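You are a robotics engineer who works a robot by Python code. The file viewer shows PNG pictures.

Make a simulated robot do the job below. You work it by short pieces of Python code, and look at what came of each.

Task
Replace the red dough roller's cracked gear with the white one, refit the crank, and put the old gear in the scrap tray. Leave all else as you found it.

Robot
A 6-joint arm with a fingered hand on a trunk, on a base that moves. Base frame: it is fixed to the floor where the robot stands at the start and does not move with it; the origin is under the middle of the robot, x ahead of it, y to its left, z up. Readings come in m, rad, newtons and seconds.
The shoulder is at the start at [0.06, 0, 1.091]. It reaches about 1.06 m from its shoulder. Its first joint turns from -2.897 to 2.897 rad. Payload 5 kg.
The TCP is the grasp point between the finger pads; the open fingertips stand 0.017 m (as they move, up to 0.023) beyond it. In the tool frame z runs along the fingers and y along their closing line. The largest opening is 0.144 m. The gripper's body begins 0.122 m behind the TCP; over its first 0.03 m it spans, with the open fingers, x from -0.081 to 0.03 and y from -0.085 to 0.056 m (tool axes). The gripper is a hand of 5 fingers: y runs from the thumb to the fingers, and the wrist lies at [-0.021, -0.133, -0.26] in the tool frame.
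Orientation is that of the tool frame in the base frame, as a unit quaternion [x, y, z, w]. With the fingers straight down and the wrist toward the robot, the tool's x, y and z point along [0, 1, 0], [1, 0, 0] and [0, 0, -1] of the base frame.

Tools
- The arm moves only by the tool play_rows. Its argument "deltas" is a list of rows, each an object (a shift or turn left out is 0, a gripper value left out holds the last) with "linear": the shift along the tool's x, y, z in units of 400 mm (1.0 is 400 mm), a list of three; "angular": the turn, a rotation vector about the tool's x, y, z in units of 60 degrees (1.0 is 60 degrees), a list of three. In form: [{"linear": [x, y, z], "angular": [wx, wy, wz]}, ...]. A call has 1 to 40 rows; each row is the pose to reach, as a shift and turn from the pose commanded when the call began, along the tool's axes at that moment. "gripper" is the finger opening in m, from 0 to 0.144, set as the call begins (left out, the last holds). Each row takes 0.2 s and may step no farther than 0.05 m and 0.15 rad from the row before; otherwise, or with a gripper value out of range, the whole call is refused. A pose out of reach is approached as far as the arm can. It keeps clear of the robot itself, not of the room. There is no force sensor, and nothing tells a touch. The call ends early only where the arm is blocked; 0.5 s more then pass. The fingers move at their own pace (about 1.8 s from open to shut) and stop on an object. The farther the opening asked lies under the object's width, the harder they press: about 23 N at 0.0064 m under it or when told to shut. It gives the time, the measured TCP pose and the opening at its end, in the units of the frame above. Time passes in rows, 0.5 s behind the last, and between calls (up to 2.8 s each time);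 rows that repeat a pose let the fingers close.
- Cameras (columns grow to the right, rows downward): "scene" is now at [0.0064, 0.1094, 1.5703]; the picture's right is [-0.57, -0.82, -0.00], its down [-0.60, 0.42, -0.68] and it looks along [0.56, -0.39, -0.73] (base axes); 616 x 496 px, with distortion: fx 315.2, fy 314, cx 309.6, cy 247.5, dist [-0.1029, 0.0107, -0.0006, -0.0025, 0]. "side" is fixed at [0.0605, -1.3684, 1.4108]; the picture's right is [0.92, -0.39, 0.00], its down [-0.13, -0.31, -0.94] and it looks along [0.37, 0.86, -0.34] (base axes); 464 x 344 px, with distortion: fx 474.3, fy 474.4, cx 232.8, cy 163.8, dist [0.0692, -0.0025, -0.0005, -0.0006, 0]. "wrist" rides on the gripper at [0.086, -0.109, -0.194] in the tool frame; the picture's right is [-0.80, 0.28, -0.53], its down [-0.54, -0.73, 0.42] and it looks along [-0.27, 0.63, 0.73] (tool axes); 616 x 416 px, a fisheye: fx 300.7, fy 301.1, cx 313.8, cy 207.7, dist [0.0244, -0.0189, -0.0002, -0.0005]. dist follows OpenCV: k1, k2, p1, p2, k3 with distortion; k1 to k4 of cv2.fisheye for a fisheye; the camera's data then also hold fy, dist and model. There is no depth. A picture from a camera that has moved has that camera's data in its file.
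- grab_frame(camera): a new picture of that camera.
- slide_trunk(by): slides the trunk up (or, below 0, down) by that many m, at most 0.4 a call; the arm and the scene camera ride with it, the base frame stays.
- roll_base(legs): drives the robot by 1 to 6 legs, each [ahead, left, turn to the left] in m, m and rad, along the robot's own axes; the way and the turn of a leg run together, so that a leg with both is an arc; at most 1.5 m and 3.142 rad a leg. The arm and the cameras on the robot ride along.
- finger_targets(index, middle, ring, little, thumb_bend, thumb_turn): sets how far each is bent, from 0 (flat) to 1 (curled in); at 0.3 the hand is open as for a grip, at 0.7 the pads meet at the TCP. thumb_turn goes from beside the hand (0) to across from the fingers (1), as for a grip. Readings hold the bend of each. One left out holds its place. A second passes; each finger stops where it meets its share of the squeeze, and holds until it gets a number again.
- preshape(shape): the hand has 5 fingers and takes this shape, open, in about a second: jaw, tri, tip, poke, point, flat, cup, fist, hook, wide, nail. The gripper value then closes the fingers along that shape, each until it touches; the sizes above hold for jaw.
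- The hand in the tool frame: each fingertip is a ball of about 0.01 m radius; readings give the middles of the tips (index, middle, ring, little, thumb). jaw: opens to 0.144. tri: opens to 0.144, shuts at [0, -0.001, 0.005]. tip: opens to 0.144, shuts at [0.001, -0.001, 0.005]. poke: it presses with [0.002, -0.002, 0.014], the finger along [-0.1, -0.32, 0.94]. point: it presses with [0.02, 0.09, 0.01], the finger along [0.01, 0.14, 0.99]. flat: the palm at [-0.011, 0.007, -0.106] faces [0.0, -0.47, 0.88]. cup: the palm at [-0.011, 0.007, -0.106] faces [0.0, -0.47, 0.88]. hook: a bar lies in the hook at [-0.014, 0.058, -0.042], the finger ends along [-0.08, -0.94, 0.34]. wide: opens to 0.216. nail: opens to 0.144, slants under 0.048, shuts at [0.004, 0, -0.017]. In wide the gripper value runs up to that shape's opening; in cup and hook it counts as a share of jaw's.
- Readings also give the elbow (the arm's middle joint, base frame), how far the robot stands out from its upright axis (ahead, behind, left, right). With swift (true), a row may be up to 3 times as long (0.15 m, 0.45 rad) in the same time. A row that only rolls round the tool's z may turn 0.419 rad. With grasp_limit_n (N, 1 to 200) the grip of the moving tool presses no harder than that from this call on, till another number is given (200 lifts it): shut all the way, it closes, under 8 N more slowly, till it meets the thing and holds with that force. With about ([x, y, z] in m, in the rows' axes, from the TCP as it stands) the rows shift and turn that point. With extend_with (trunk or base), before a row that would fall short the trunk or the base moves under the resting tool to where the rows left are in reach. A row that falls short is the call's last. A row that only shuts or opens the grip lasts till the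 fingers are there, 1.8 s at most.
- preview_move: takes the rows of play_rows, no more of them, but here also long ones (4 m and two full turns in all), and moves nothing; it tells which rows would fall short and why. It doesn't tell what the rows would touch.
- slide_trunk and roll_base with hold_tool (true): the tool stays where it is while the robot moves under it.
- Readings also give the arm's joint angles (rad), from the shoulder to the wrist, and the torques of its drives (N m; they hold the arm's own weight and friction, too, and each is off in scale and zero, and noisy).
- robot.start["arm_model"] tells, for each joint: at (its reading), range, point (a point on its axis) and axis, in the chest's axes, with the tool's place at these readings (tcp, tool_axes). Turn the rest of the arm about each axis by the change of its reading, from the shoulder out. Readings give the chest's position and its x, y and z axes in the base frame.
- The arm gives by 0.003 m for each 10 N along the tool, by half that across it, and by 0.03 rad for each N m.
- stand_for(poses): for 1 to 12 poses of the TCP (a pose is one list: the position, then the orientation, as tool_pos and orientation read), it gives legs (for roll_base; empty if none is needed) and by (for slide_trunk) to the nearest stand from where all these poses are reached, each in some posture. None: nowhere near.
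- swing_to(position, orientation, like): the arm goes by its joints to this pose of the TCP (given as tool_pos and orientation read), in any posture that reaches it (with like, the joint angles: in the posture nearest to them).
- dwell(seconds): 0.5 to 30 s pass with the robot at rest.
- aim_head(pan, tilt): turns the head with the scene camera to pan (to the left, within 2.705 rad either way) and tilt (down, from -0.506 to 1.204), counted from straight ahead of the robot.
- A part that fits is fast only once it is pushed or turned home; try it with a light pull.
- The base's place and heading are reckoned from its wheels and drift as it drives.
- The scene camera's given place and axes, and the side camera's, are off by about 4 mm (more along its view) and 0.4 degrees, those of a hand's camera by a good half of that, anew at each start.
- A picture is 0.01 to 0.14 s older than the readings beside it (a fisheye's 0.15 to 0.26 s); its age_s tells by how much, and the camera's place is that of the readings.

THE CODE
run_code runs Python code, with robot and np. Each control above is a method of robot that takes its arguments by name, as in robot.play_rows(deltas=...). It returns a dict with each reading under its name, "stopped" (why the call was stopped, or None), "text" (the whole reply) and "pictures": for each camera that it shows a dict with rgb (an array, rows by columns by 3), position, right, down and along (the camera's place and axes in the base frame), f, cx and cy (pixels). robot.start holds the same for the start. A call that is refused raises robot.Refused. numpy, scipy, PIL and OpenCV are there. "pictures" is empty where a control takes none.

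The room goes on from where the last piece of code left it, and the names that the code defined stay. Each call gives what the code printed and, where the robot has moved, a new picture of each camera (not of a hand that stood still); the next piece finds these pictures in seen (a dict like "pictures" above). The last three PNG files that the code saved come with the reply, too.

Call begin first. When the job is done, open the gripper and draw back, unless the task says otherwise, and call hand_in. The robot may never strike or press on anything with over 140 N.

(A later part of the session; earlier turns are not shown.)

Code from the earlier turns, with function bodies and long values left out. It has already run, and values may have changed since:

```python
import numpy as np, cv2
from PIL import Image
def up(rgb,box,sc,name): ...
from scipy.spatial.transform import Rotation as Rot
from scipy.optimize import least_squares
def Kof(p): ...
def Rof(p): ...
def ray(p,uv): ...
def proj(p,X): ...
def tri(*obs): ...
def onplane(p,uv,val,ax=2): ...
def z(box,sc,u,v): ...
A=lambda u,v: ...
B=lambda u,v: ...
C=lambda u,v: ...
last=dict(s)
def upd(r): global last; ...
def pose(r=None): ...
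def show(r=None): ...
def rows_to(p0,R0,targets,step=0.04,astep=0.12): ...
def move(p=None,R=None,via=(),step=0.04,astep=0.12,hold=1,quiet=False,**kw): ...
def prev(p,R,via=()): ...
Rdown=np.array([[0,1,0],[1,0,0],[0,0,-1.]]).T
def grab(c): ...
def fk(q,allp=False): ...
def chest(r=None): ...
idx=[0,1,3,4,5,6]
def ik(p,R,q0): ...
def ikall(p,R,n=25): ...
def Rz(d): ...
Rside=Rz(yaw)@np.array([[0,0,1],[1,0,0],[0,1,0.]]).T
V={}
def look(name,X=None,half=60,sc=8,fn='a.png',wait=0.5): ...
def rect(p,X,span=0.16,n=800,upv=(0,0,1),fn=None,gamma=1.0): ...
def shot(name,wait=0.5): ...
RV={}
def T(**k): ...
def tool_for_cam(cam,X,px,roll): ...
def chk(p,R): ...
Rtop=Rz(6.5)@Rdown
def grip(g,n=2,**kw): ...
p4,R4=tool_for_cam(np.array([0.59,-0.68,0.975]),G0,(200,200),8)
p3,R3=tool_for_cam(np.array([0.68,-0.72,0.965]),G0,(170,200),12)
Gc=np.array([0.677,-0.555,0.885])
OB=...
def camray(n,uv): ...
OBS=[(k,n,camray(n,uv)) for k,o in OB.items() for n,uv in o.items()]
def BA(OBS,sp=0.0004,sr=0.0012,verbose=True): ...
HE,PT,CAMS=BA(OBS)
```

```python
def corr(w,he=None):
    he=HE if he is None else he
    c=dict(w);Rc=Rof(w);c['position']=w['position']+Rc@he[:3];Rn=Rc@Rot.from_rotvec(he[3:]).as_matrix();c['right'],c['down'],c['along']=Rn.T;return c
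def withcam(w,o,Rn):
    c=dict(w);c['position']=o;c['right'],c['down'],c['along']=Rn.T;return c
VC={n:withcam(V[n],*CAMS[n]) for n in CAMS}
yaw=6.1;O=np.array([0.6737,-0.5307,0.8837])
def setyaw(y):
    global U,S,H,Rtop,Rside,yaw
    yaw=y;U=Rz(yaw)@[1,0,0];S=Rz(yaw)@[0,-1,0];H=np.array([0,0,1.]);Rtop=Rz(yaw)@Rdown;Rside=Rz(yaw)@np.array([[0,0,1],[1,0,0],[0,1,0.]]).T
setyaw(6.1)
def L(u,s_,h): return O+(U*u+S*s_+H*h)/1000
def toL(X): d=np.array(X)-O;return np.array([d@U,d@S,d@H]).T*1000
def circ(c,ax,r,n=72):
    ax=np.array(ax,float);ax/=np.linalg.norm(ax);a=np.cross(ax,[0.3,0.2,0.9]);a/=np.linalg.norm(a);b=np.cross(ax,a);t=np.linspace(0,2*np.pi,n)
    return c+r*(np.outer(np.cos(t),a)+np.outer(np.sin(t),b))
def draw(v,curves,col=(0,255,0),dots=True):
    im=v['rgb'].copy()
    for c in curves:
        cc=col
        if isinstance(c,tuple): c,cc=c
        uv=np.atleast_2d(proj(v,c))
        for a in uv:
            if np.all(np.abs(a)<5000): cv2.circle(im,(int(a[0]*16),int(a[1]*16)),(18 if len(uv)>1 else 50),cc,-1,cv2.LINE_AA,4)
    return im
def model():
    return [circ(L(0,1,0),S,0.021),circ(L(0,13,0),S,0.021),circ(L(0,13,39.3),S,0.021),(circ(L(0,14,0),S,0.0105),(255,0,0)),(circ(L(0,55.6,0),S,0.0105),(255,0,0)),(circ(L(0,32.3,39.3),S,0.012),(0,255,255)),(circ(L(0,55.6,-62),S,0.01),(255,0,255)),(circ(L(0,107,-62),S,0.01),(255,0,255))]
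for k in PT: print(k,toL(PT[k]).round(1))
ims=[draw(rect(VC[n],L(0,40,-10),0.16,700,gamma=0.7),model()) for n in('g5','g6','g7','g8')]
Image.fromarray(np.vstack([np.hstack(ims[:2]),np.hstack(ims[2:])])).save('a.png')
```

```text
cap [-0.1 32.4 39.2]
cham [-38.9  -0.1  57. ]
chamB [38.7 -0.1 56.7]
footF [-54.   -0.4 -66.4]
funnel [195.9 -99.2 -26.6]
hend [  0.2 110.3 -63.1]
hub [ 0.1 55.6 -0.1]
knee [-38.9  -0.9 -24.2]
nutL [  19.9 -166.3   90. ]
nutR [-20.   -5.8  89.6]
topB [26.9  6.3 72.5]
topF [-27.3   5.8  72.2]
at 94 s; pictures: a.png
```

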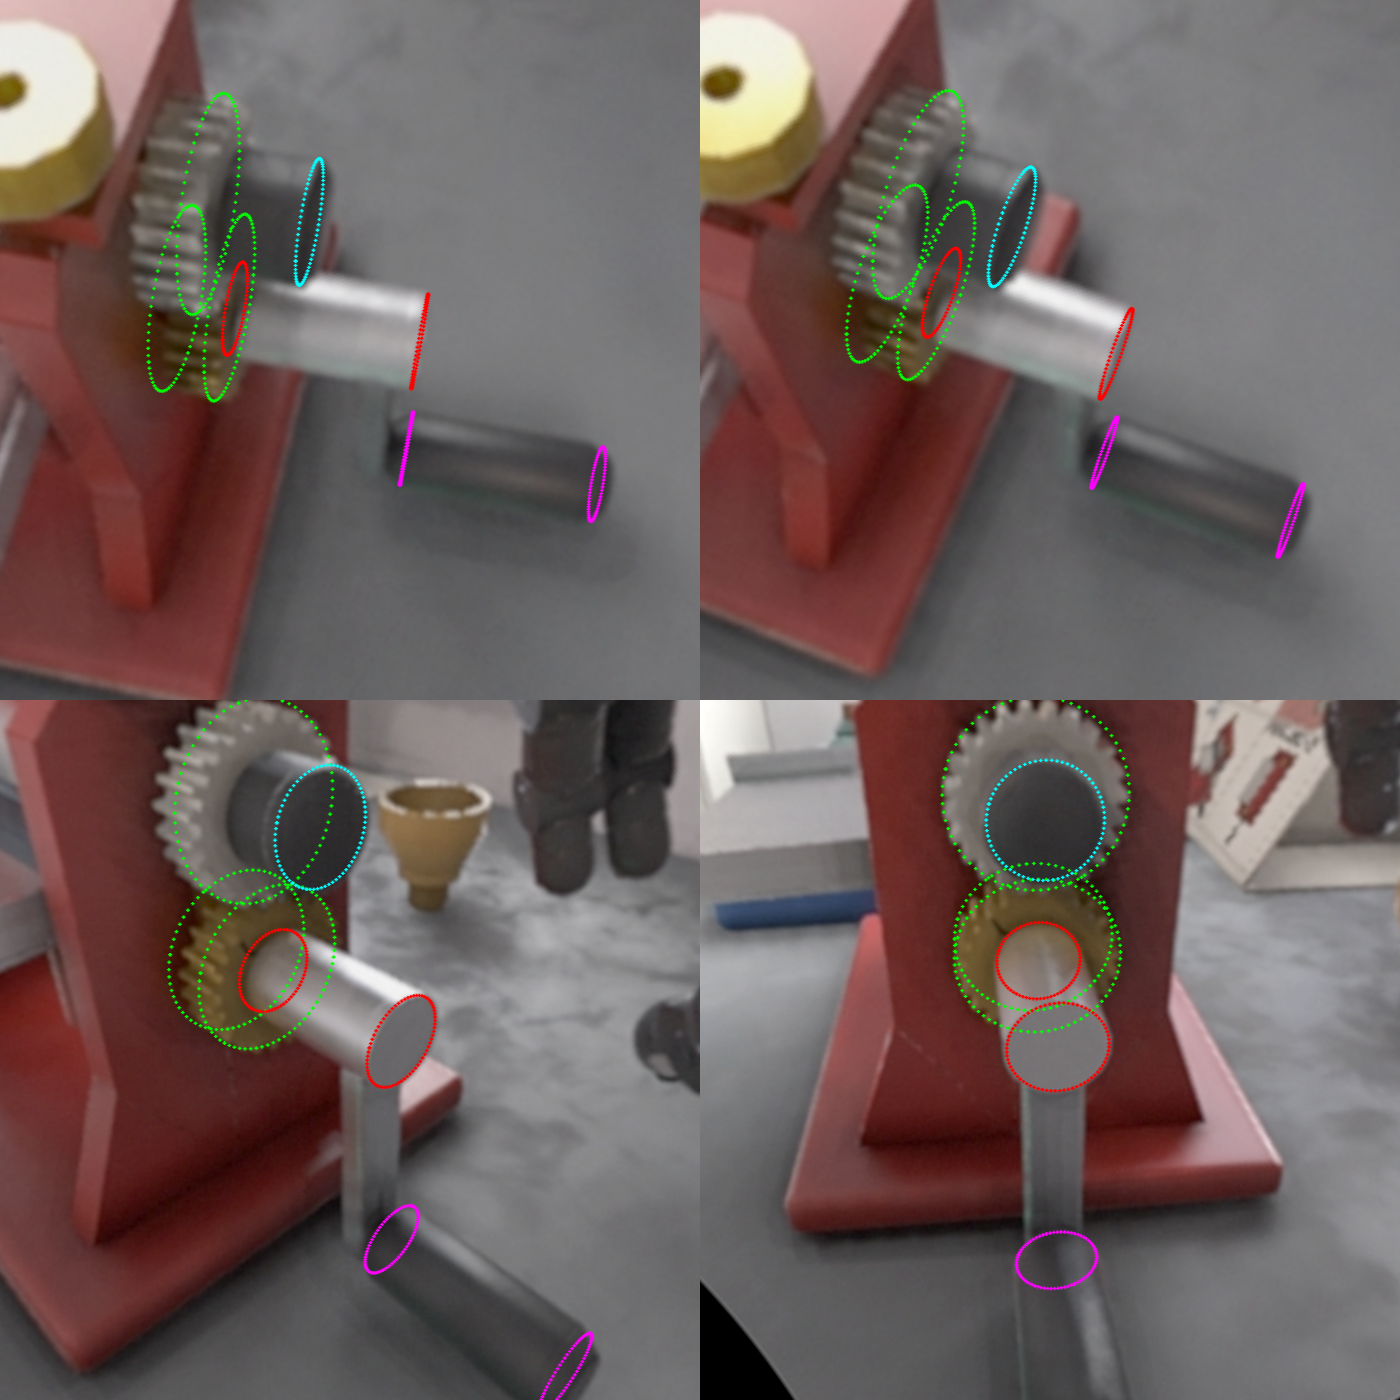

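```python
def ortho(w,c,ex,ey,size,n):
    a=(np.arange(n)-(n-1)/2)*size/n;aa,bb=np.meshgrid(a,a)
    P=c+aa[...,None]*ex+bb[...,None]*ey
    uv=proj(w,P.reshape(-1,3)).reshape(n,n,2).astype(np.float32)
    return cv2.remap(w['rgb'],uv[...,0],uv[...,1],cv2.INTER_CUBIC)
def bp(im,s1=2,s2=10):
    g=im.astype(np.float32).mean(2);g=cv2.GaussianBlur(g,(0,0),s1)-cv2.GaussianBlur(g,(0,0),s2);return (g-g.mean())/g.std()
for cc in([0.86,-0.52],[0.85,-0.55]):
  for a,b in(('g5','g7'),('g6','g7'),('g6','g4')):
    if b not in VC: continue
    sc_=[(float((bp(ortho(VC[a],np.r_[cc,zz],U,S,0.07,100))*bp(ortho(VC[b],np.r_[cc,zz],U,S,0.07,100))).mean()),round(zz,4)) for zz in np.arange(0.785,0.815,0.001)]
    print(cc,a,b,sorted(sc_)[::-1][:3])
RC={n:rect(VC[n],Gc,0.25,1000,gamma=0.7) for n in('g7','g8','g9')}
def cray(n,uv): 
    d=Rof(VC[n])@camray(n,uv);return VC[n]['position'],d
def TC(**k):
    A_=np.zeros((3,3));b=np.zeros(3);rs=[]
    for n,uv in k.items():
        o,d=cray(n,uv);M=np.eye(3)-np.outer(d,d);A_+=M;b+=M@o;rs.append((o,M))
    X=np.linalg.solve(A_,b);return X,toL(X).round(1),np.array([np.linalg.norm(M@(X-o))*1000 for o,M in rs]).round(1)
print('base corner bottom',TC(g7=(272,876),g8=(245,769),g9=(204,826)))
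print('base corner top',TC(g7=(268,850),g8=(238,738),g9=(200,795),g5=(427,808),g6=(395,792)))
print('funnel foot',TC(g7=(622,437),g6=(505,195)))
```

```text
[0.86, -0.52] g5 g7 [(0.5455355644226074, np.float64(0.8)), (0.5422331094741821, np.float64(0.801)), (0.5363814234733582, np.float64(0.799))]
[0.86, -0.52] g6 g7 [(0.5612557530403137, np.float64(0.801)), (0.5576238036155701, np.float64(0.8)), (0.5472574830055237, np.float64(0.802))]
[0.85, -0.55] g5 g7 [(0.29293251037597656, np.float64(0.803)), (0.2895369529724121, np.float64(0.802)), (0.28483906388282776, np.float64(0.801))]
[0.85, -0.55] g6 g7 [(0.2945759892463684, np.float64(0.803)), (0.29440781474113464, np.float64(0.802)), (0.2882019579410553, np.float64(0.804))]
base corner bottom (array([ 0.6047, -0.5614,  0.8062]), array([-71.9,  23.2, -77.5]), array([0.2, 0.1, 0.3]))
base corner top (array([ 0.6038, -0.5608,  0.8156]), array([-72.7,  22.5, -68.1]), array([1.7, 1.2, 0.6, 1.1, 1. ]))
funnel foot (array([ 0.8543, -0.4151,  0.8034]), array([191.8, -95.7, -80.3]), array([0.6, 0.6]))
at 94 s; pictures: none, as the robot has not moved
```

```python
TZ=0.802
def Rphi(phi,y=None):
    # tool down, tilted about the hub axis; positive: thumb on top
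    return Rz(yaw if y is None else y)@Rot.from_euler('y',phi,degrees=True).as_matrix()@Rdown
print(Rphi(20))
move(L(0,170,70),Rside,quiet=True)
move(L(0,120,50),Rphi(-10),gripper=0.05)
for i in range(4):
    r=robot.grab_frame(camera='wrist');w=r['pictures']['wrist']
    print([k for k in r if k!='pictures'][:8],w['position'],w['along'],r.get('tool_pos'),r.get('orientation'))
    r=upd(robot.dwell(seconds=0.5));print('   dwell',r['tool_pos'],r['orientation'],r['chest position'],r['joint angles'])
```

```text
[[-0.1063  0.9344 -0.3401]
 [ 0.9943  0.0999 -0.0363]
 [ 0.     -0.342  -0.9397]]
pos [ 0.6879 -0.6475  0.9332] x [-0.1088  0.9941 -0.0038] y [0.9792 0.1078 0.1719] z [ 0.1713  0.015  -0.9851] gap 0.0487 stopped None 
  q [0.211, -0.019, 0.0, 1.881, 0.311, 0.618, -0.798] tq [-1.49, -20.99, 0.83, -19.03, 0.72, -1.6, -0.24] clock 98.6
  err mm [ 1.4483  2.5206 -0.5   ] deg [-0.2253  0.0766  0.1461]
['stopped', 'text', 'taken'] [ 0.5381 -0.5745  1.1021] [ 0.7685 -0.1895 -0.6111] None None
   dwell [0.688, -0.6478, 0.9328] [0.665, 0.742, 0.063, 0.059] [0.0279, -0.593, 0.8935] [0.215, -0.017, 0.0, 1.88, 0.316, 0.621, -0.803]
['stopped', 'text', 'taken'] [ 0.5388 -0.577   1.1025] [ 0.7686 -0.1847 -0.6125] None None
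   dwell [0.6878, -0.6479, 0.933] [0.665, 0.742, 0.063, 0.059] [0.0279, -0.593, 0.8935] [0.215, -0.017, 0.0, 1.88, 0.316, 0.623, -0.805]
['stopped', 'text', 'taken'] [ 0.5387 -0.5772  1.1028] [ 0.7684 -0.1844 -0.6128] None None
   dwell [0.6878, -0.6479, 0.9331] [0.665, 0.742, 0.063, 0.059] [0.0279, -0.593, 0.8935] [0.215, -0.017, 0.0, 1.88, 0.316, 0.623, -0.805]
['stopped', 'text', 'taken'] [ 0.5386 -0.5772  1.1029] [ 0.7685 -0.1842 -0.6128] None None
   dwell [0.6878, -0.6479, 0.933] [0.665, 0.742, 0.063, 0.059] [0.0279, -0.593, 0.8935] [0.215, -0.017, 0.0, 1.88, 0.316, 0.623, -0.805]
at 101 s; pictures: scene, wrist, side
```

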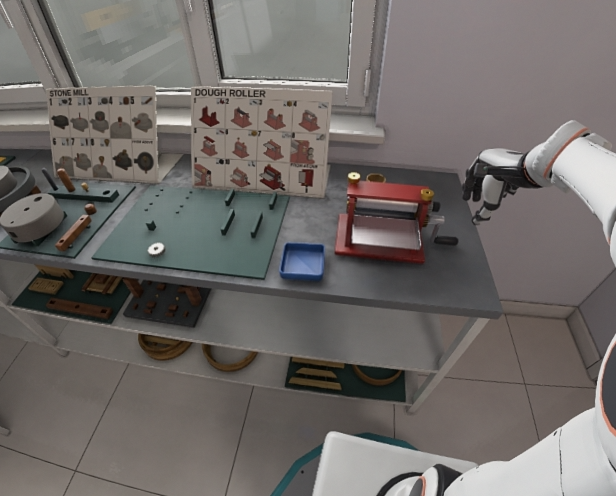

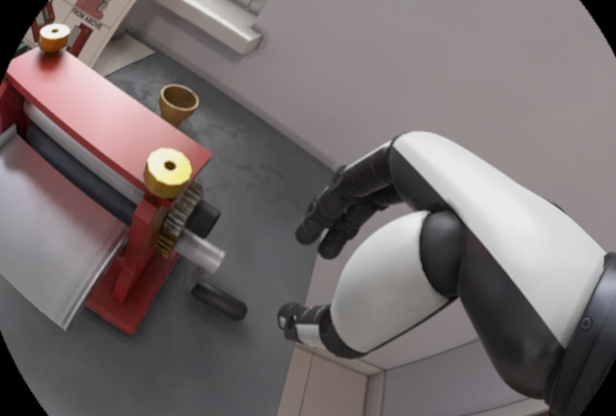

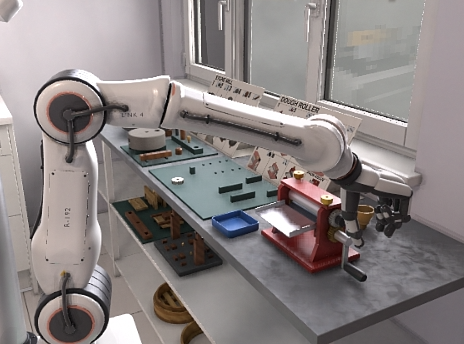

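```python
CO=[]
def meas(name=None,wait=0.7):
    w=shot(name or '_',wait);p,R=w['tool'];CO.append((R.T@(w['position']-p),R.T@Rof(w)))
    ct=np.mean([c[0] for c in CO],0);cr=Rot.from_matrix([c[1] for c in CO]).mean().as_matrix()
    Rc=Rot.from_matrix(Rof(w)).as_matrix()@cr.T;pc=w['position']-Rc@ct
    w['toolc']=(pc,Rc);return pc,Rc,w
for n in('g5','g6','g7','g8','g9'):
    p,R=V[n]['tool'];CO.append((R.T@(V[n]['position']-p),R.T@Rof(V[n])))
def rel(p0,R0,targets,step=0.04,astep=0.12,hold=1,**kw):
    rows=rows_to(p0,R0,targets,step,astep);rows+=[rows[-1]]*hold
    r=upd(robot.play_rows(deltas=rows,**kw))
    if r['stopped']: print('STOPPED',r['stopped'])
    return r
def goto(p,R,tol=0.0005,it=3,step=0.02,astep=0.1,name=None,**kw):
    p=np.array(p,float);pc,Rc,w=meas(wait=0.5)
    for i in range(it):
        rel(pc,Rc,[(p,R)],step,astep,**kw);pc,Rc,w=meas(name)
        e=pc-p;ea=np.degrees(Rot.from_matrix(Rc@R.T).as_rotvec())
        if np.linalg.norm(e)<tol and np.linalg.norm(ea)<0.3: break
    print('goto L',toL(pc).round(1),'read',toL(pose()[0]).round(1),'err',(e*1000).round(2),'deg',ea.round(2),'it',i+1,'gap',last['finger_gap'])
    return pc,Rc,w
Rg=Rphi(-10)
pg=L(0,38,0)-Rg@np.array([0,-0.0005,0.0035])
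pc,Rc,w=goto(pg+S*0.04,Rg,name='c0')
def tipcurves(w):
    p,R=w['toolc'];c=corr(w)
    out=[]
    for t in np.array(last['fingertips'])[[0,1,4]]:
        X=p+R@t;out.append((circ(X,X-c['position'],0.01,30),(255,255,0)))
    return out
v=rect(corr(w),L(0,50,0),0.18,900,gamma=0.7);Image.fromarray(draw(v,model()+tipcurves(w))).save('a.png')
```

```text
goto L [-0.6 77.7  4.4] read [-1.5 77.7  3.9] err [-0.49  0.28  0.9 ] deg [-0.05 -0.17  0.25] it 3 gap 0.0487
at 106 s; pictures: scene, wrist, side, a.png
```

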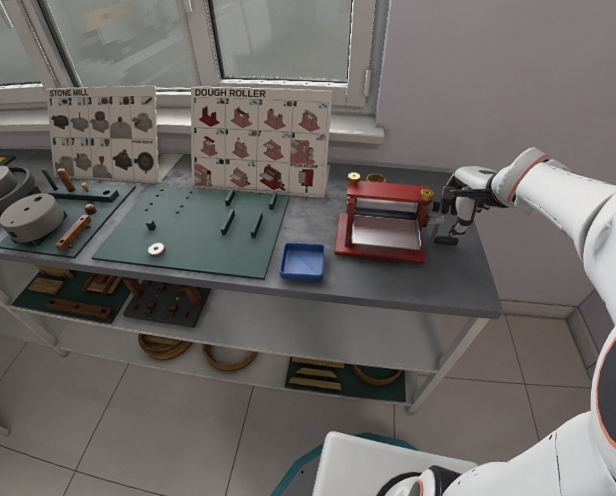

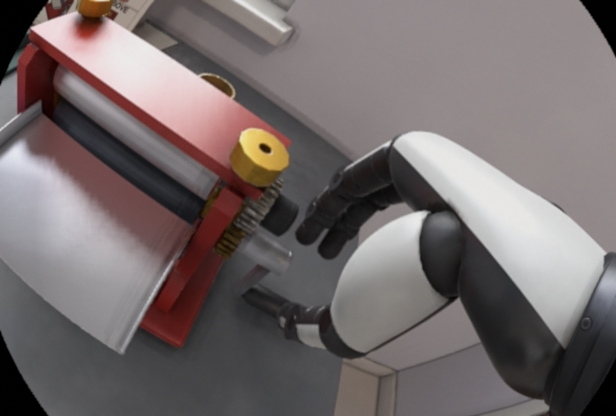

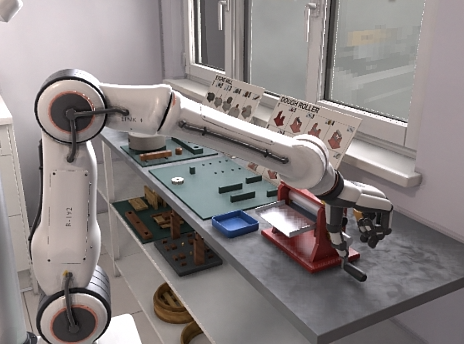

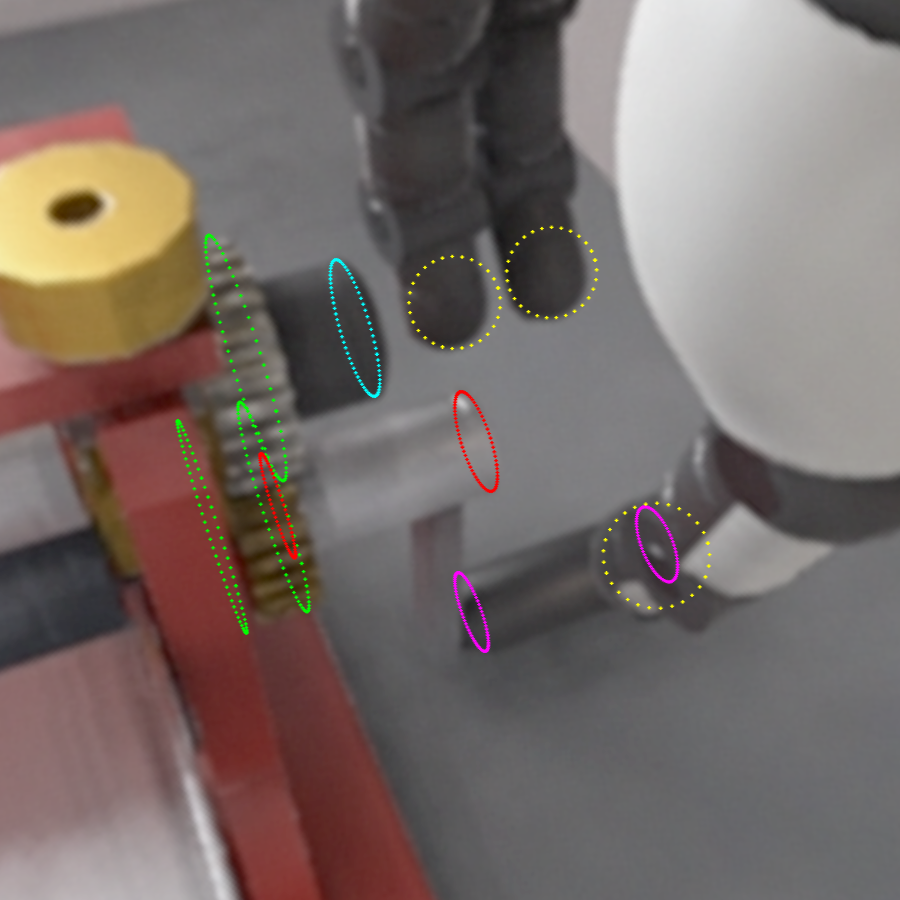

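```python
def model():
    return [circ(L(0,3,0),S,0.021),circ(L(0,15,0),S,0.021),(circ(L(0,32.5,39.3),S,0.012),(0,255,255))]
def crankcurves(c0,ax,arm):
    # c0: centre of the hub's open end; ax: outward axis; arm: unit vector along the arm
    return [(circ(c0,ax,0.0107,48),(255,0,0)),(circ(c0+ax*0.040,ax,0.0107,48),(255,0,0)),(circ(c0+ax*0.040+arm*0.062,ax,0.01,36),(255,0,255)),(circ(c0+ax*0.0915+arm*0.062,ax,0.01,36),(255,0,255))]
pg=L(0,39,0)-Rg@np.array([0,-0.0005,0.0035])
goto(pg+S*0.012,Rg,it=1,step=0.01)
pc,Rc,w=goto(pg,Rg,name='c1',step=0.005)
v=rect(corr(w),L(0,40,0),0.14,900,gamma=0.7);Image.fromarray(draw(v,model()+tipcurves(w)+crankcurves(L(0,15.6,0),S,-H))).save('a.png')
def scn(X,span=0.2,fn='b.png',cam='scene',n=800):
    c=grab(cam);return rect(c,X,span,n,fn=fn,gamma=0.8)
scn(L(0,40,20),0.3)
print(last['joint torques'])
```

```text
goto L [ 0.3 51.6  2.5] read [ 0.2 51.7  2.1] err [ 0.46 -0.56 -1.08] deg [-0.27  0.29 -0.31] it 1 gap 0.0487
goto L [-0.5 38.1  4.4] read [ 0.5 38.2  5. ] err [-0.43  0.85  0.83] deg [-0.17 -0.12  0.21] it 3 gap 0.0487
[-0.95, -19.92, 0.51, -18.76, 0.29, -1.92, -0.19]
at 112 s; pictures: scene, wrist, side, a.png, b.png
```

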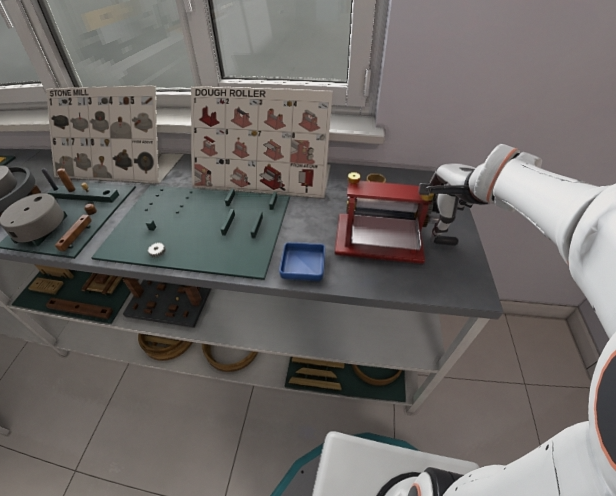

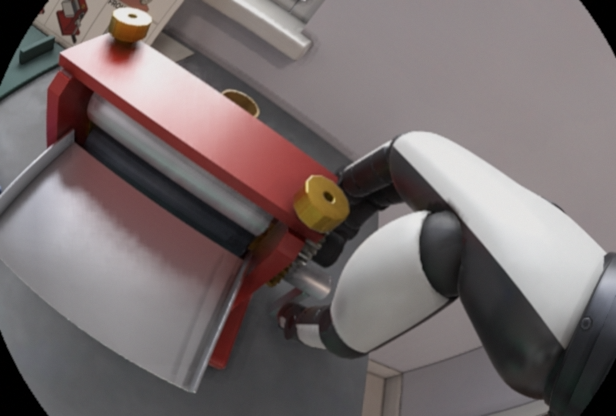

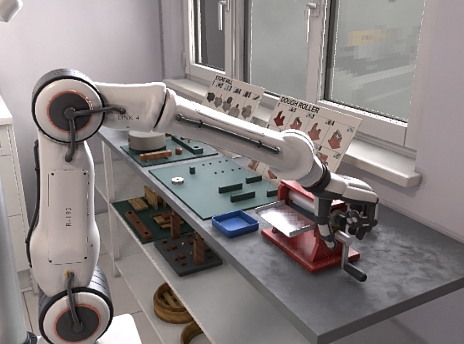

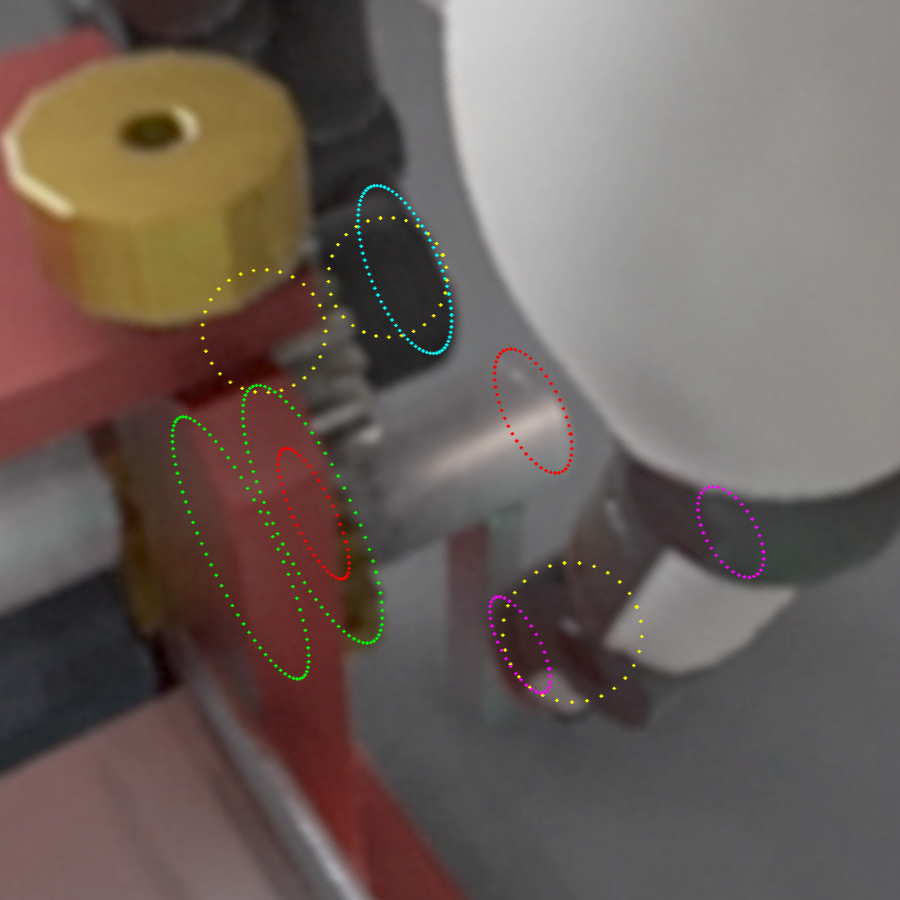

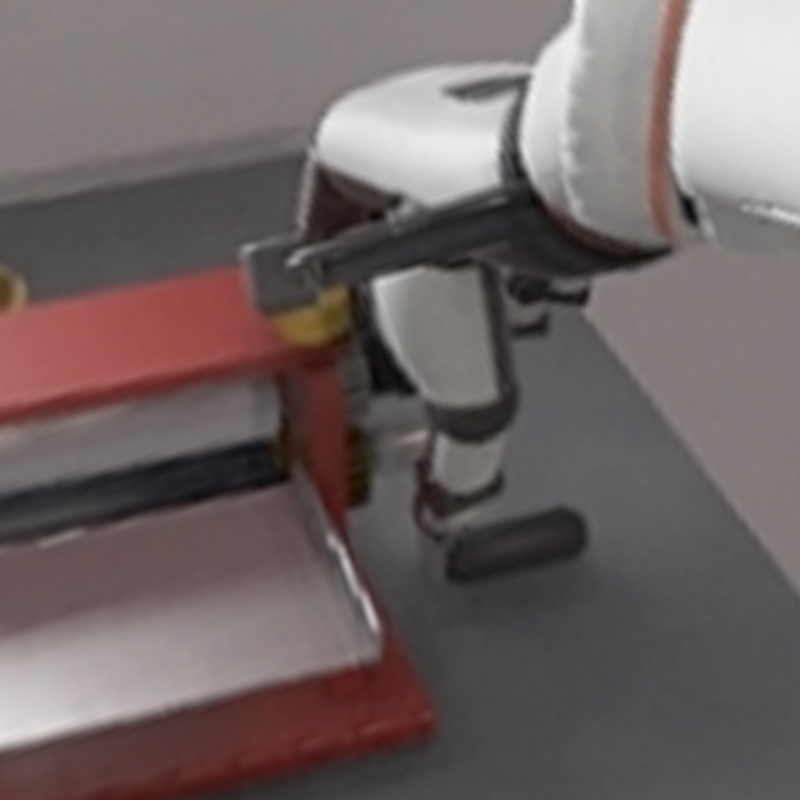

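```python
def nudge(d=(0,0,0),rot=(0,0,0),step=0.002,hold=1,astep=0.05,**kw):
    # d in mm along (U,S,H); rot in degrees about (U,S,H)
    p0,R0=pose();B_=np.array([U,S,H]).T
    return rel(p0,R0,[(p0+B_@np.array(d,float)/1000,Rot.from_rotvec(B_@np.radians(rot)).as_matrix()@R0)],step,astep,hold,**kw)
def st(tag=''):
    p,R=pose();print(tag,'L',toL(p).round(1),'gap',last['finger_gap'],'tq',np.array(last['joint torques'])[idx],'tips',(np.array(last['fingertips'])[[0,1,4]]*1000).round(1).tolist())
nudge((0,1,-1));st('before')
grip(0.03,2,grasp_limit_n=8);st()
grip(0.0,5,grasp_limit_n=8);st('8N')
grip(0.0,3,grasp_limit_n=200);st('full')
pc,Rc,w=meas('c2');print(toL(pc))
v=rect(corr(w),L(0,40,0),0.14,900,gamma=0.7);Image.fromarray(draw(v,model()+tipcurves(w)+crankcurves(L(0,15.6,0),S,-H))).save('a.png')
SC_ref=grab('scene');SD_ref=grab('side')
rect(SD_ref,L(0,20,0),0.3,800,fn='b.png');
```

```text
before L [ 0.  39.3  4. ] gap 0.0487 tq [ -1.45 -20.18 -18.3    0.23  -1.92  -0.19] tips [[11.4, 35.1, 5.7], [-12.0, 34.8, 4.7], [0.3, -36.3, 3.7]]
 L [ 0.  39.4  4.1] gap 0.0323 tq [ -0.61 -19.99 -18.28   0.32  -1.87  -0.1 ] tips [[12.1, 25.1, 5.6], [-12.5, 24.5, 5.9], [0.3, -26.1, 3.2]]
8N L [ 0.5 39.5  3.5] gap 0.0162 tq [ -0.56 -20.46 -19.22   0.35  -2.02  -0.21] tips [[12.5, 15.5, 6.4], [-12.4, 16.9, 4.6], [-0.1, -21.5, 3.8]]
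full L [ 1.8 38.8  3.3] gap 0.0155 tq [ -2.01 -20.98 -19.04   0.32  -1.95  -0.24] tips [[12.9, 15.3, 4.7], [-11.4, 15.9, 4.5], [0.0, -20.5, 3.2]]
[-0.0627 40.2699  2.722 ]
at 118 s; pictures: scene, wrist, side, a.png, b.png
```

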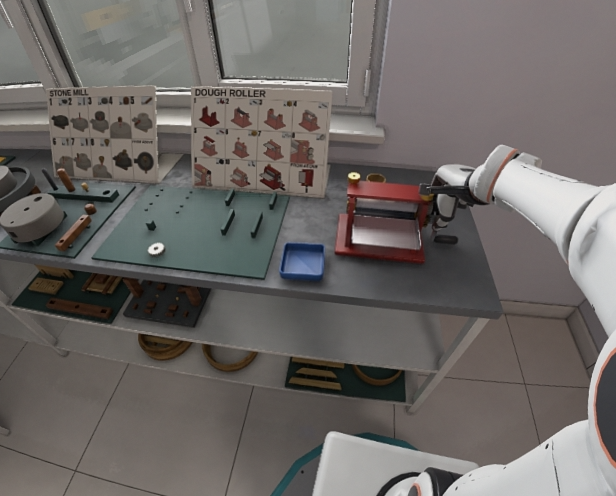

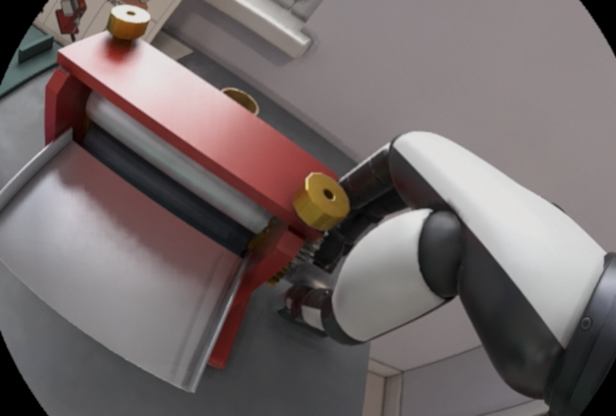

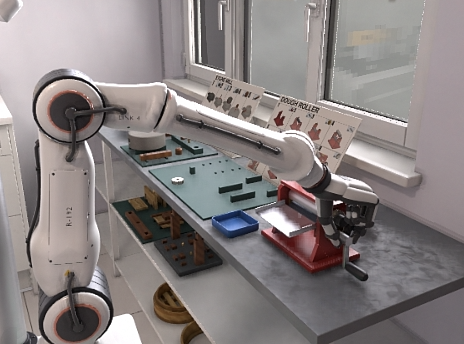

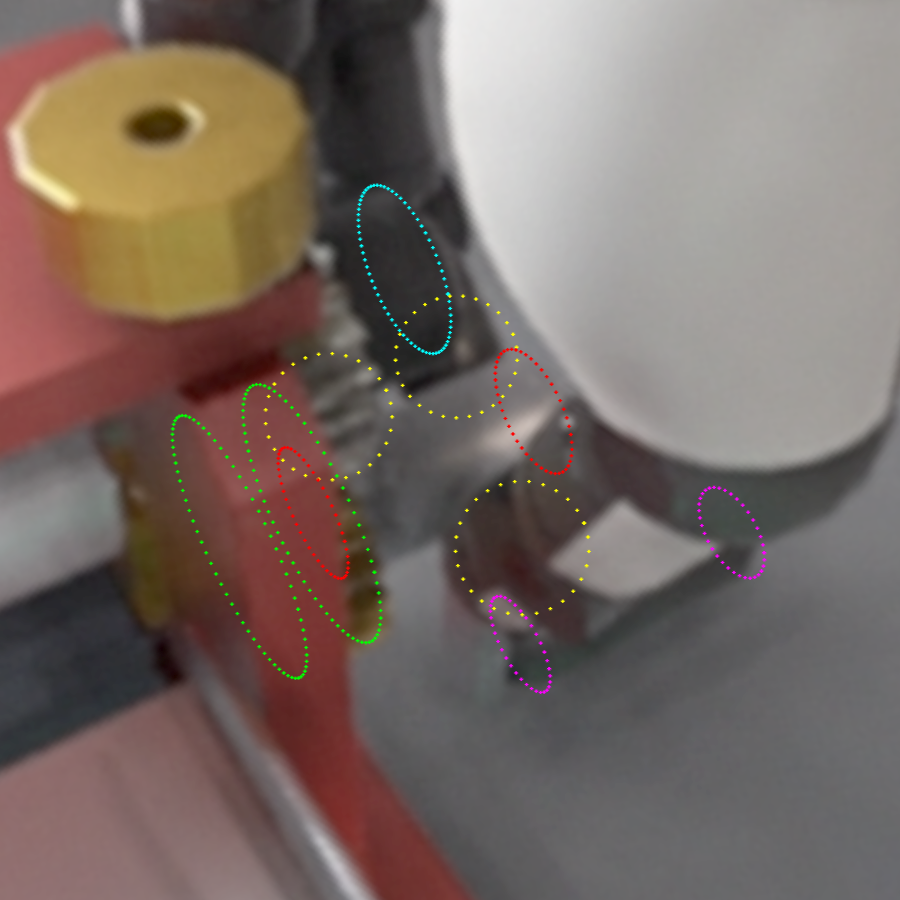

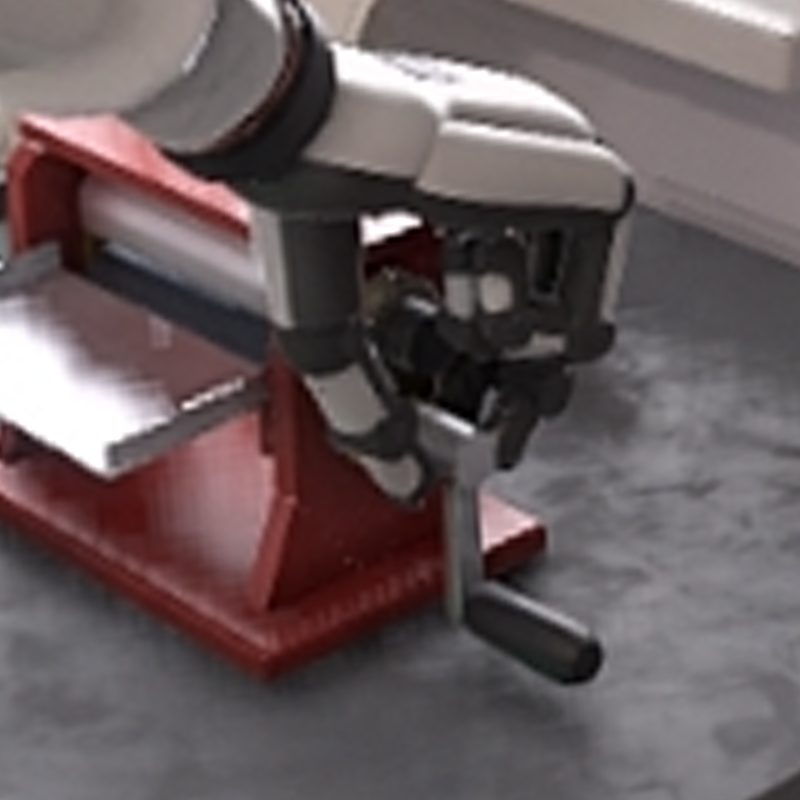

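```python
def shift(a,b,box):
    x0,y0,x1,y1=box;g=lambda p:cv2.GaussianBlur((p['rgb'][...,0].astype(np.float32)-p['rgb'][...,1].astype(np.float32))/ (p['rgb'].astype(np.float32).mean()),(0,0),0.8)
    ga,gb=g(a),g(b);M=np.array([[1,0,x0],[0,1,y0]],np.float32)
    try:
        cc,M=cv2.findTransformECC(ga[y0:y1,x0:x1],gb,M,cv2.MOTION_TRANSLATION,(3,100,1e-6),None,1);return np.array([M[0,2]-x0,M[1,2]-y0,cc]).round(2)
    except Exception as e: return None
def rollerchk():
    c=grab('scene');sd=grab('side')
    print('   roller shift px scene',shift(SC_ref,c,(330,205,385,265)),'side',shift(SD_ref,sd,(285,245,335,278)))
    return c,sd
for i in range(4):
    nudge((-0.5 if i<2 else 0,2,0),step=0.001);st(i);c,sd=rollerchk()
pc,Rc,w=meas('c3');print(toL(pc))
v=rect(corr(w),L(0,40,0),0.14,900,gamma=0.7);Image.fromarray(draw(v,model()+tipcurves(w)+crankcurves(L(0,15.6,0),S,-H))).save('a.png')
rect(sd,L(0,20,0),0.3,800,fn='b.png');
```

```text
0 L [ 1.3 39.1  3.4] gap 0.0152 tq [  0.21 -20.87 -17.41  -0.01  -1.58  -0.42] tips [[13.0, 16.8, 6.6], [-10.6, 16.2, 4.4], [-0.3, -20.8, 4.9]]
   roller shift px scene [0.04 0.03 0.99] side [0.01 0.   1.  ]
1 L [-0.1 40.9  2.9] gap 0.0146 tq [  1.32 -20.45 -18.79  -0.4   -2.25  -0.52] tips [[13.0, 16.8, 6.6], [-13.8, 17.1, 6.2], [1.1, -19.4, 3.9]]
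   roller shift px scene [ 0.22 -0.03  1.  ] side [0.07 0.01 1.  ]
2 L [-1.9 46.1  2.9] gap 0.0145 tq [ -0.79 -19.93 -18.96   0.13  -1.67  -0.33] tips [[13.0, 16.8, 6.6], [-13.8, 17.1, 6.2], [1.1, -19.4, 3.9]]
   roller shift px scene [-0.04 -0.03  1.  ] side [0.09 0.02 1.  ]
3 L [-0.6 48.3  3.9] gap 0.0145 tq [ -0.34 -20.54 -18.57   0.13  -1.68  -0.31] tips [[13.0, 16.8, 6.6], [-13.8, 17.1, 6.2], [0.7, -20.9, 4.9]]
   roller shift px scene [ 0.07 -0.01  1.  ] side [0.05 0.01 1.  ]
[-1.6722 47.8129  3.1937]
at 122 s; pictures: scene, wrist, side, a.png, b.png
```

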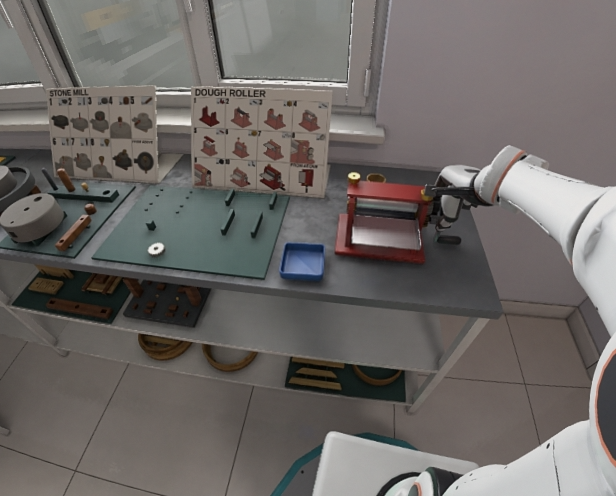

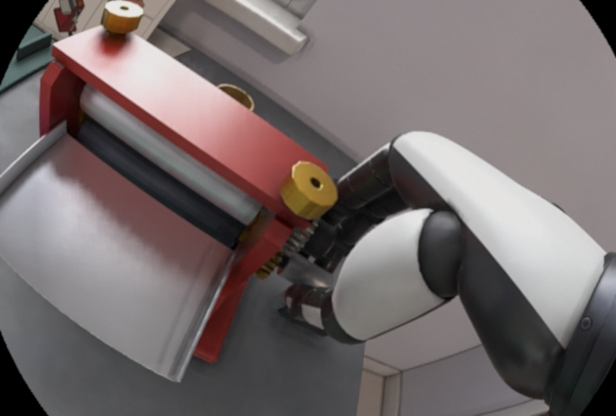

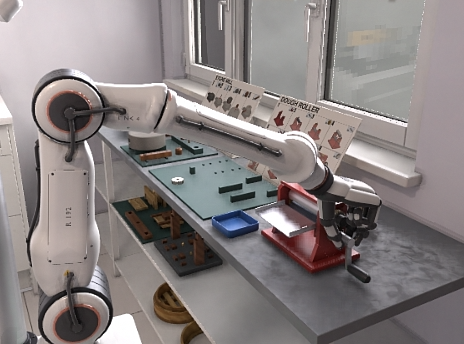

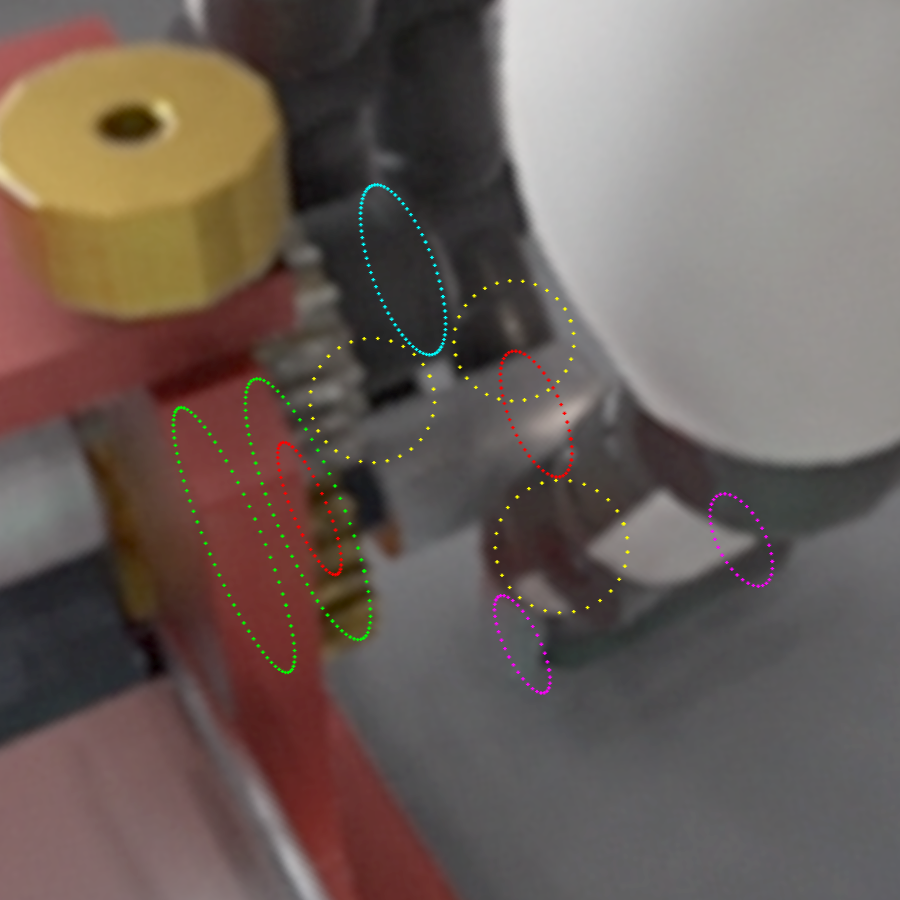

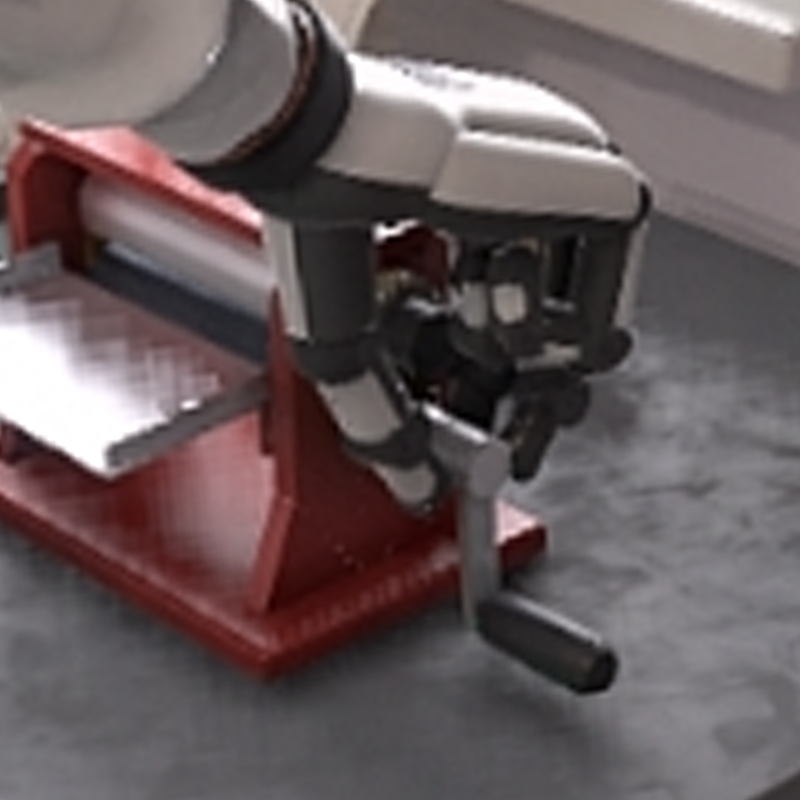

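```python
ims=[]
for i in range(4):
    nudge((0.2,8,0),step=0.002);st(i);pc,Rc,w=meas(f'cp{i}');print(toL(pc))
    ims.append(rect(corr(w),L(0,45,0),0.12,600,gamma=0.6)['rgb'])
rollerchk()
Image.fromarray(np.vstack([np.hstack(ims[:2]),np.hstack(ims[2:])])).save('a.png')
```

```text
0 L [-1.9 55.   4.3] gap 0.0143 tq [ -0.73 -21.04 -19.56   0.5   -1.77  -0.22] tips [[13.0, 16.8, 6.6], [-13.8, 17.1, 6.2], [0.7, -20.9, 4.9]]
[-1.2896 54.673   3.4304]
1 L [-0.5 64.5  2.8] gap 0.0144 tq [ -0.77 -20.82 -19.47   0.55  -1.8   -0.25] tips [[13.0, 16.8, 6.6], [-13.8, 17.1, 6.2], [0.7, -20.9, 4.9]]
[-0.5643 62.3161  2.8794]
2 L [-0.5 71.8  3.6] gap 0.0143 tq [ -1.39 -21.28 -18.76   0.67  -1.62  -0.26] tips [[13.0, 16.8, 6.6], [-13.8, 17.1, 6.2], [0.7, -20.9, 4.9]]
[-0.7386 71.7705  3.5724]
3 L [-0.7 79.1  4.8] gap 0.0143 tq [ -1.81 -21.4  -19.39   0.53  -1.75  -0.1 ] tips [[13.0, 16.8, 6.6], [-13.8, 17.1, 6.2], [0.7, -20.9, 4.9]]
[ 0.7759 79.2546  4.5311]
   roller shift px scene [ 0.04 -0.06  1.  ] side [0.25 0.16 0.99]
at 130 s; pictures: scene, wrist, side, a.png
```

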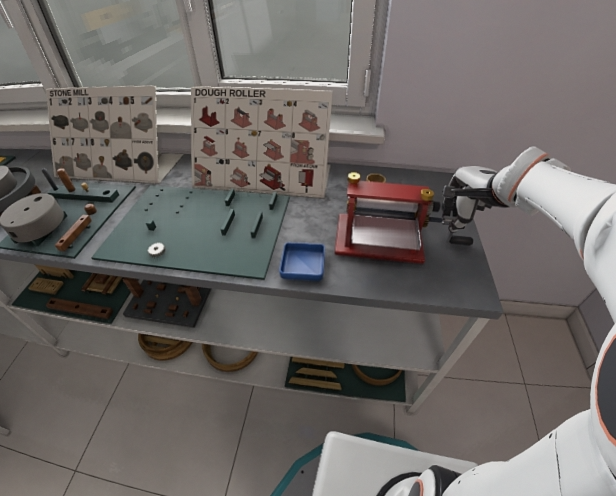

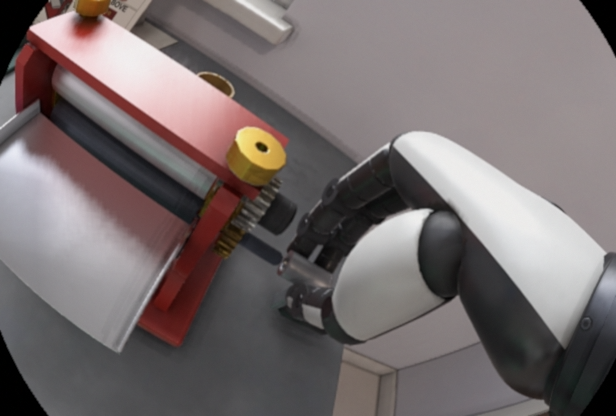

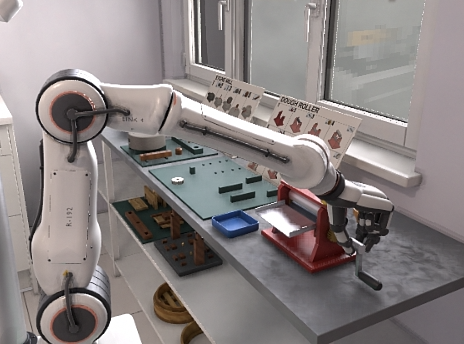

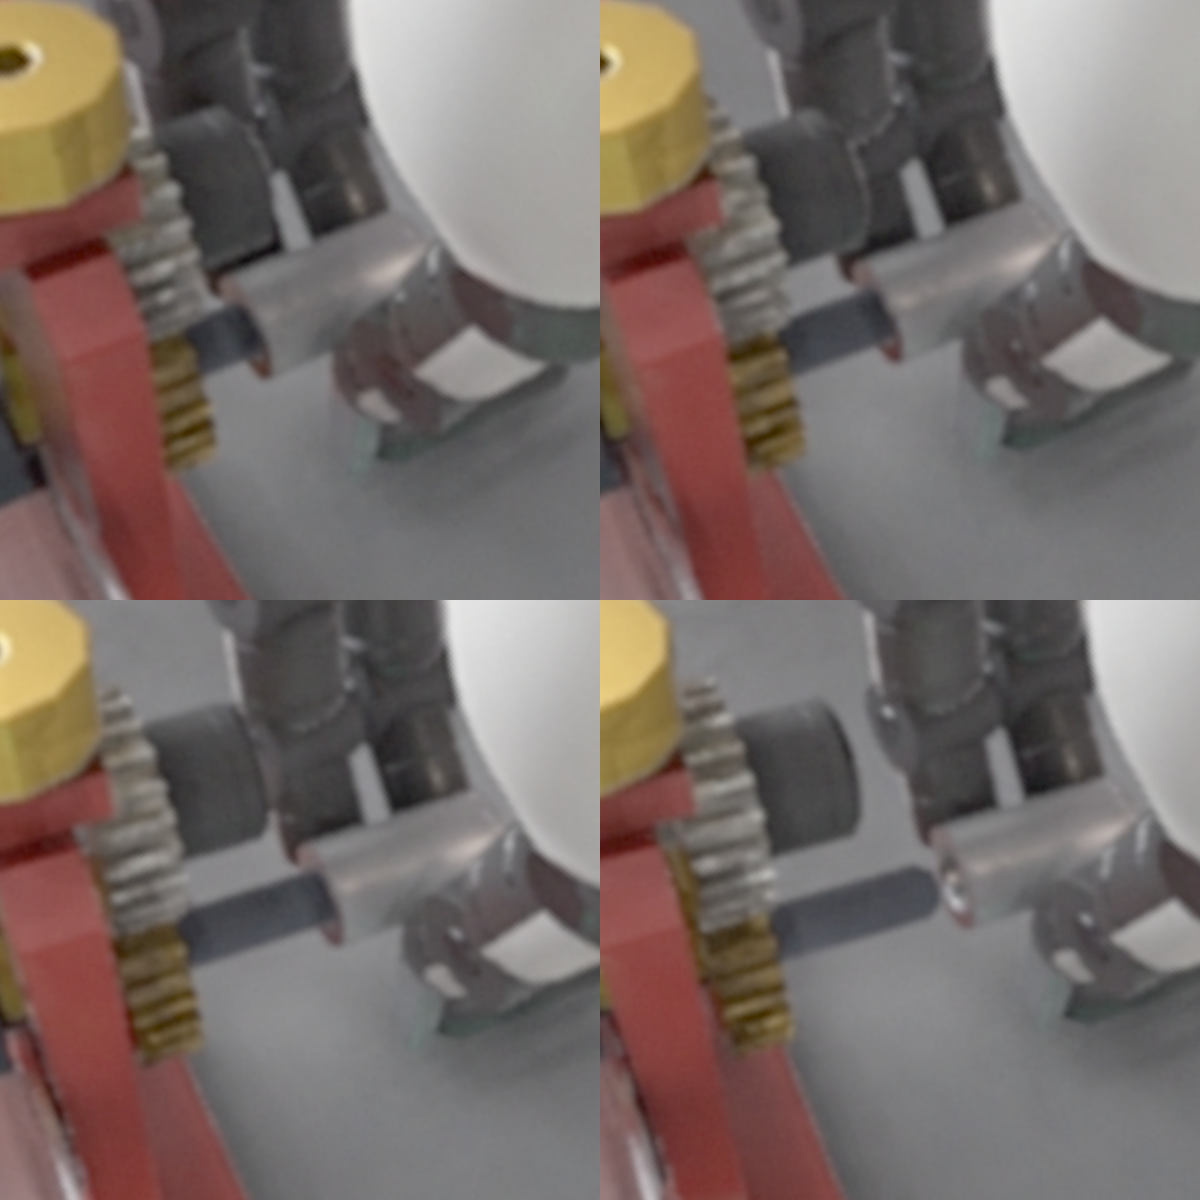

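```python
REF_crank=V['cp3']
nudge((0,25,0),step=0.01)
move(L(0,110,215),Rg,quiet=True)
ym=30
t=prev([0.56,-0.08,1.0],Rphi(0,ym),[([0.58,-0.25,1.10],Rphi(0,20))])
if t.startswith('every'):
    move([0.56,-0.08,1.0],Rphi(0,ym),via=[([0.58,-0.25,1.10],Rphi(0,20))],step=0.03)
    pc,Rc,w=meas('m1');st()
    im=ortho(corr(w),np.array([0.58,-0.03,0.805]),np.array([0,-1,0.]),np.array([-1,0,0.]),0.5,1000);Image.fromarray(im).save('a.png')
    c=grab('scene');im=ortho(c,np.array([0.58,-0.03,0.805]),np.array([0,-1,0.]),np.array([-1,0,0.]),0.5,1000);Image.fromarray(im).save('b.png')
```

```text
every row is in reach
fingertips at the last pose, as now bent (base frame): [[0.571, -0.06, 0.994], [0.582, -0.081, 0.994], [0.575, -0.113, 1.093], [0.581, -0.129, 1.1], [0.545, -0.088, 0.997]]
pos [ 0.5598 -0.0806  1.0022] x [-0.4961  0.8682  0.0069] y [ 0.8682  0.4961 -0.004 ] z [-0.0069  0.004  -1.    ] gap 0.0152 stopped None 
  q [-0.86, 0.333, 0.0, 1.211, -0.552, 1.166, 0.087] tq [-1.3, -30.85, 0.69, -19.57, -0.7, -2.01, -0.19] clock 138.3
  err mm [-0.2 -0.6  2.2] deg [ 0.2292  0.3969 -0.2572]
 L [ -65.4 -459.8  118.4] gap 0.0147 tq [ -1.71 -30.31 -19.25  -0.84  -1.92  -0.26] tips [[13.0, 17.0, 5.8], [-12.1, 17.5, 6.6], [0.1, -18.6, 2.8]]
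at 139 s; pictures: scene, wrist, side, a.png, b.png
```

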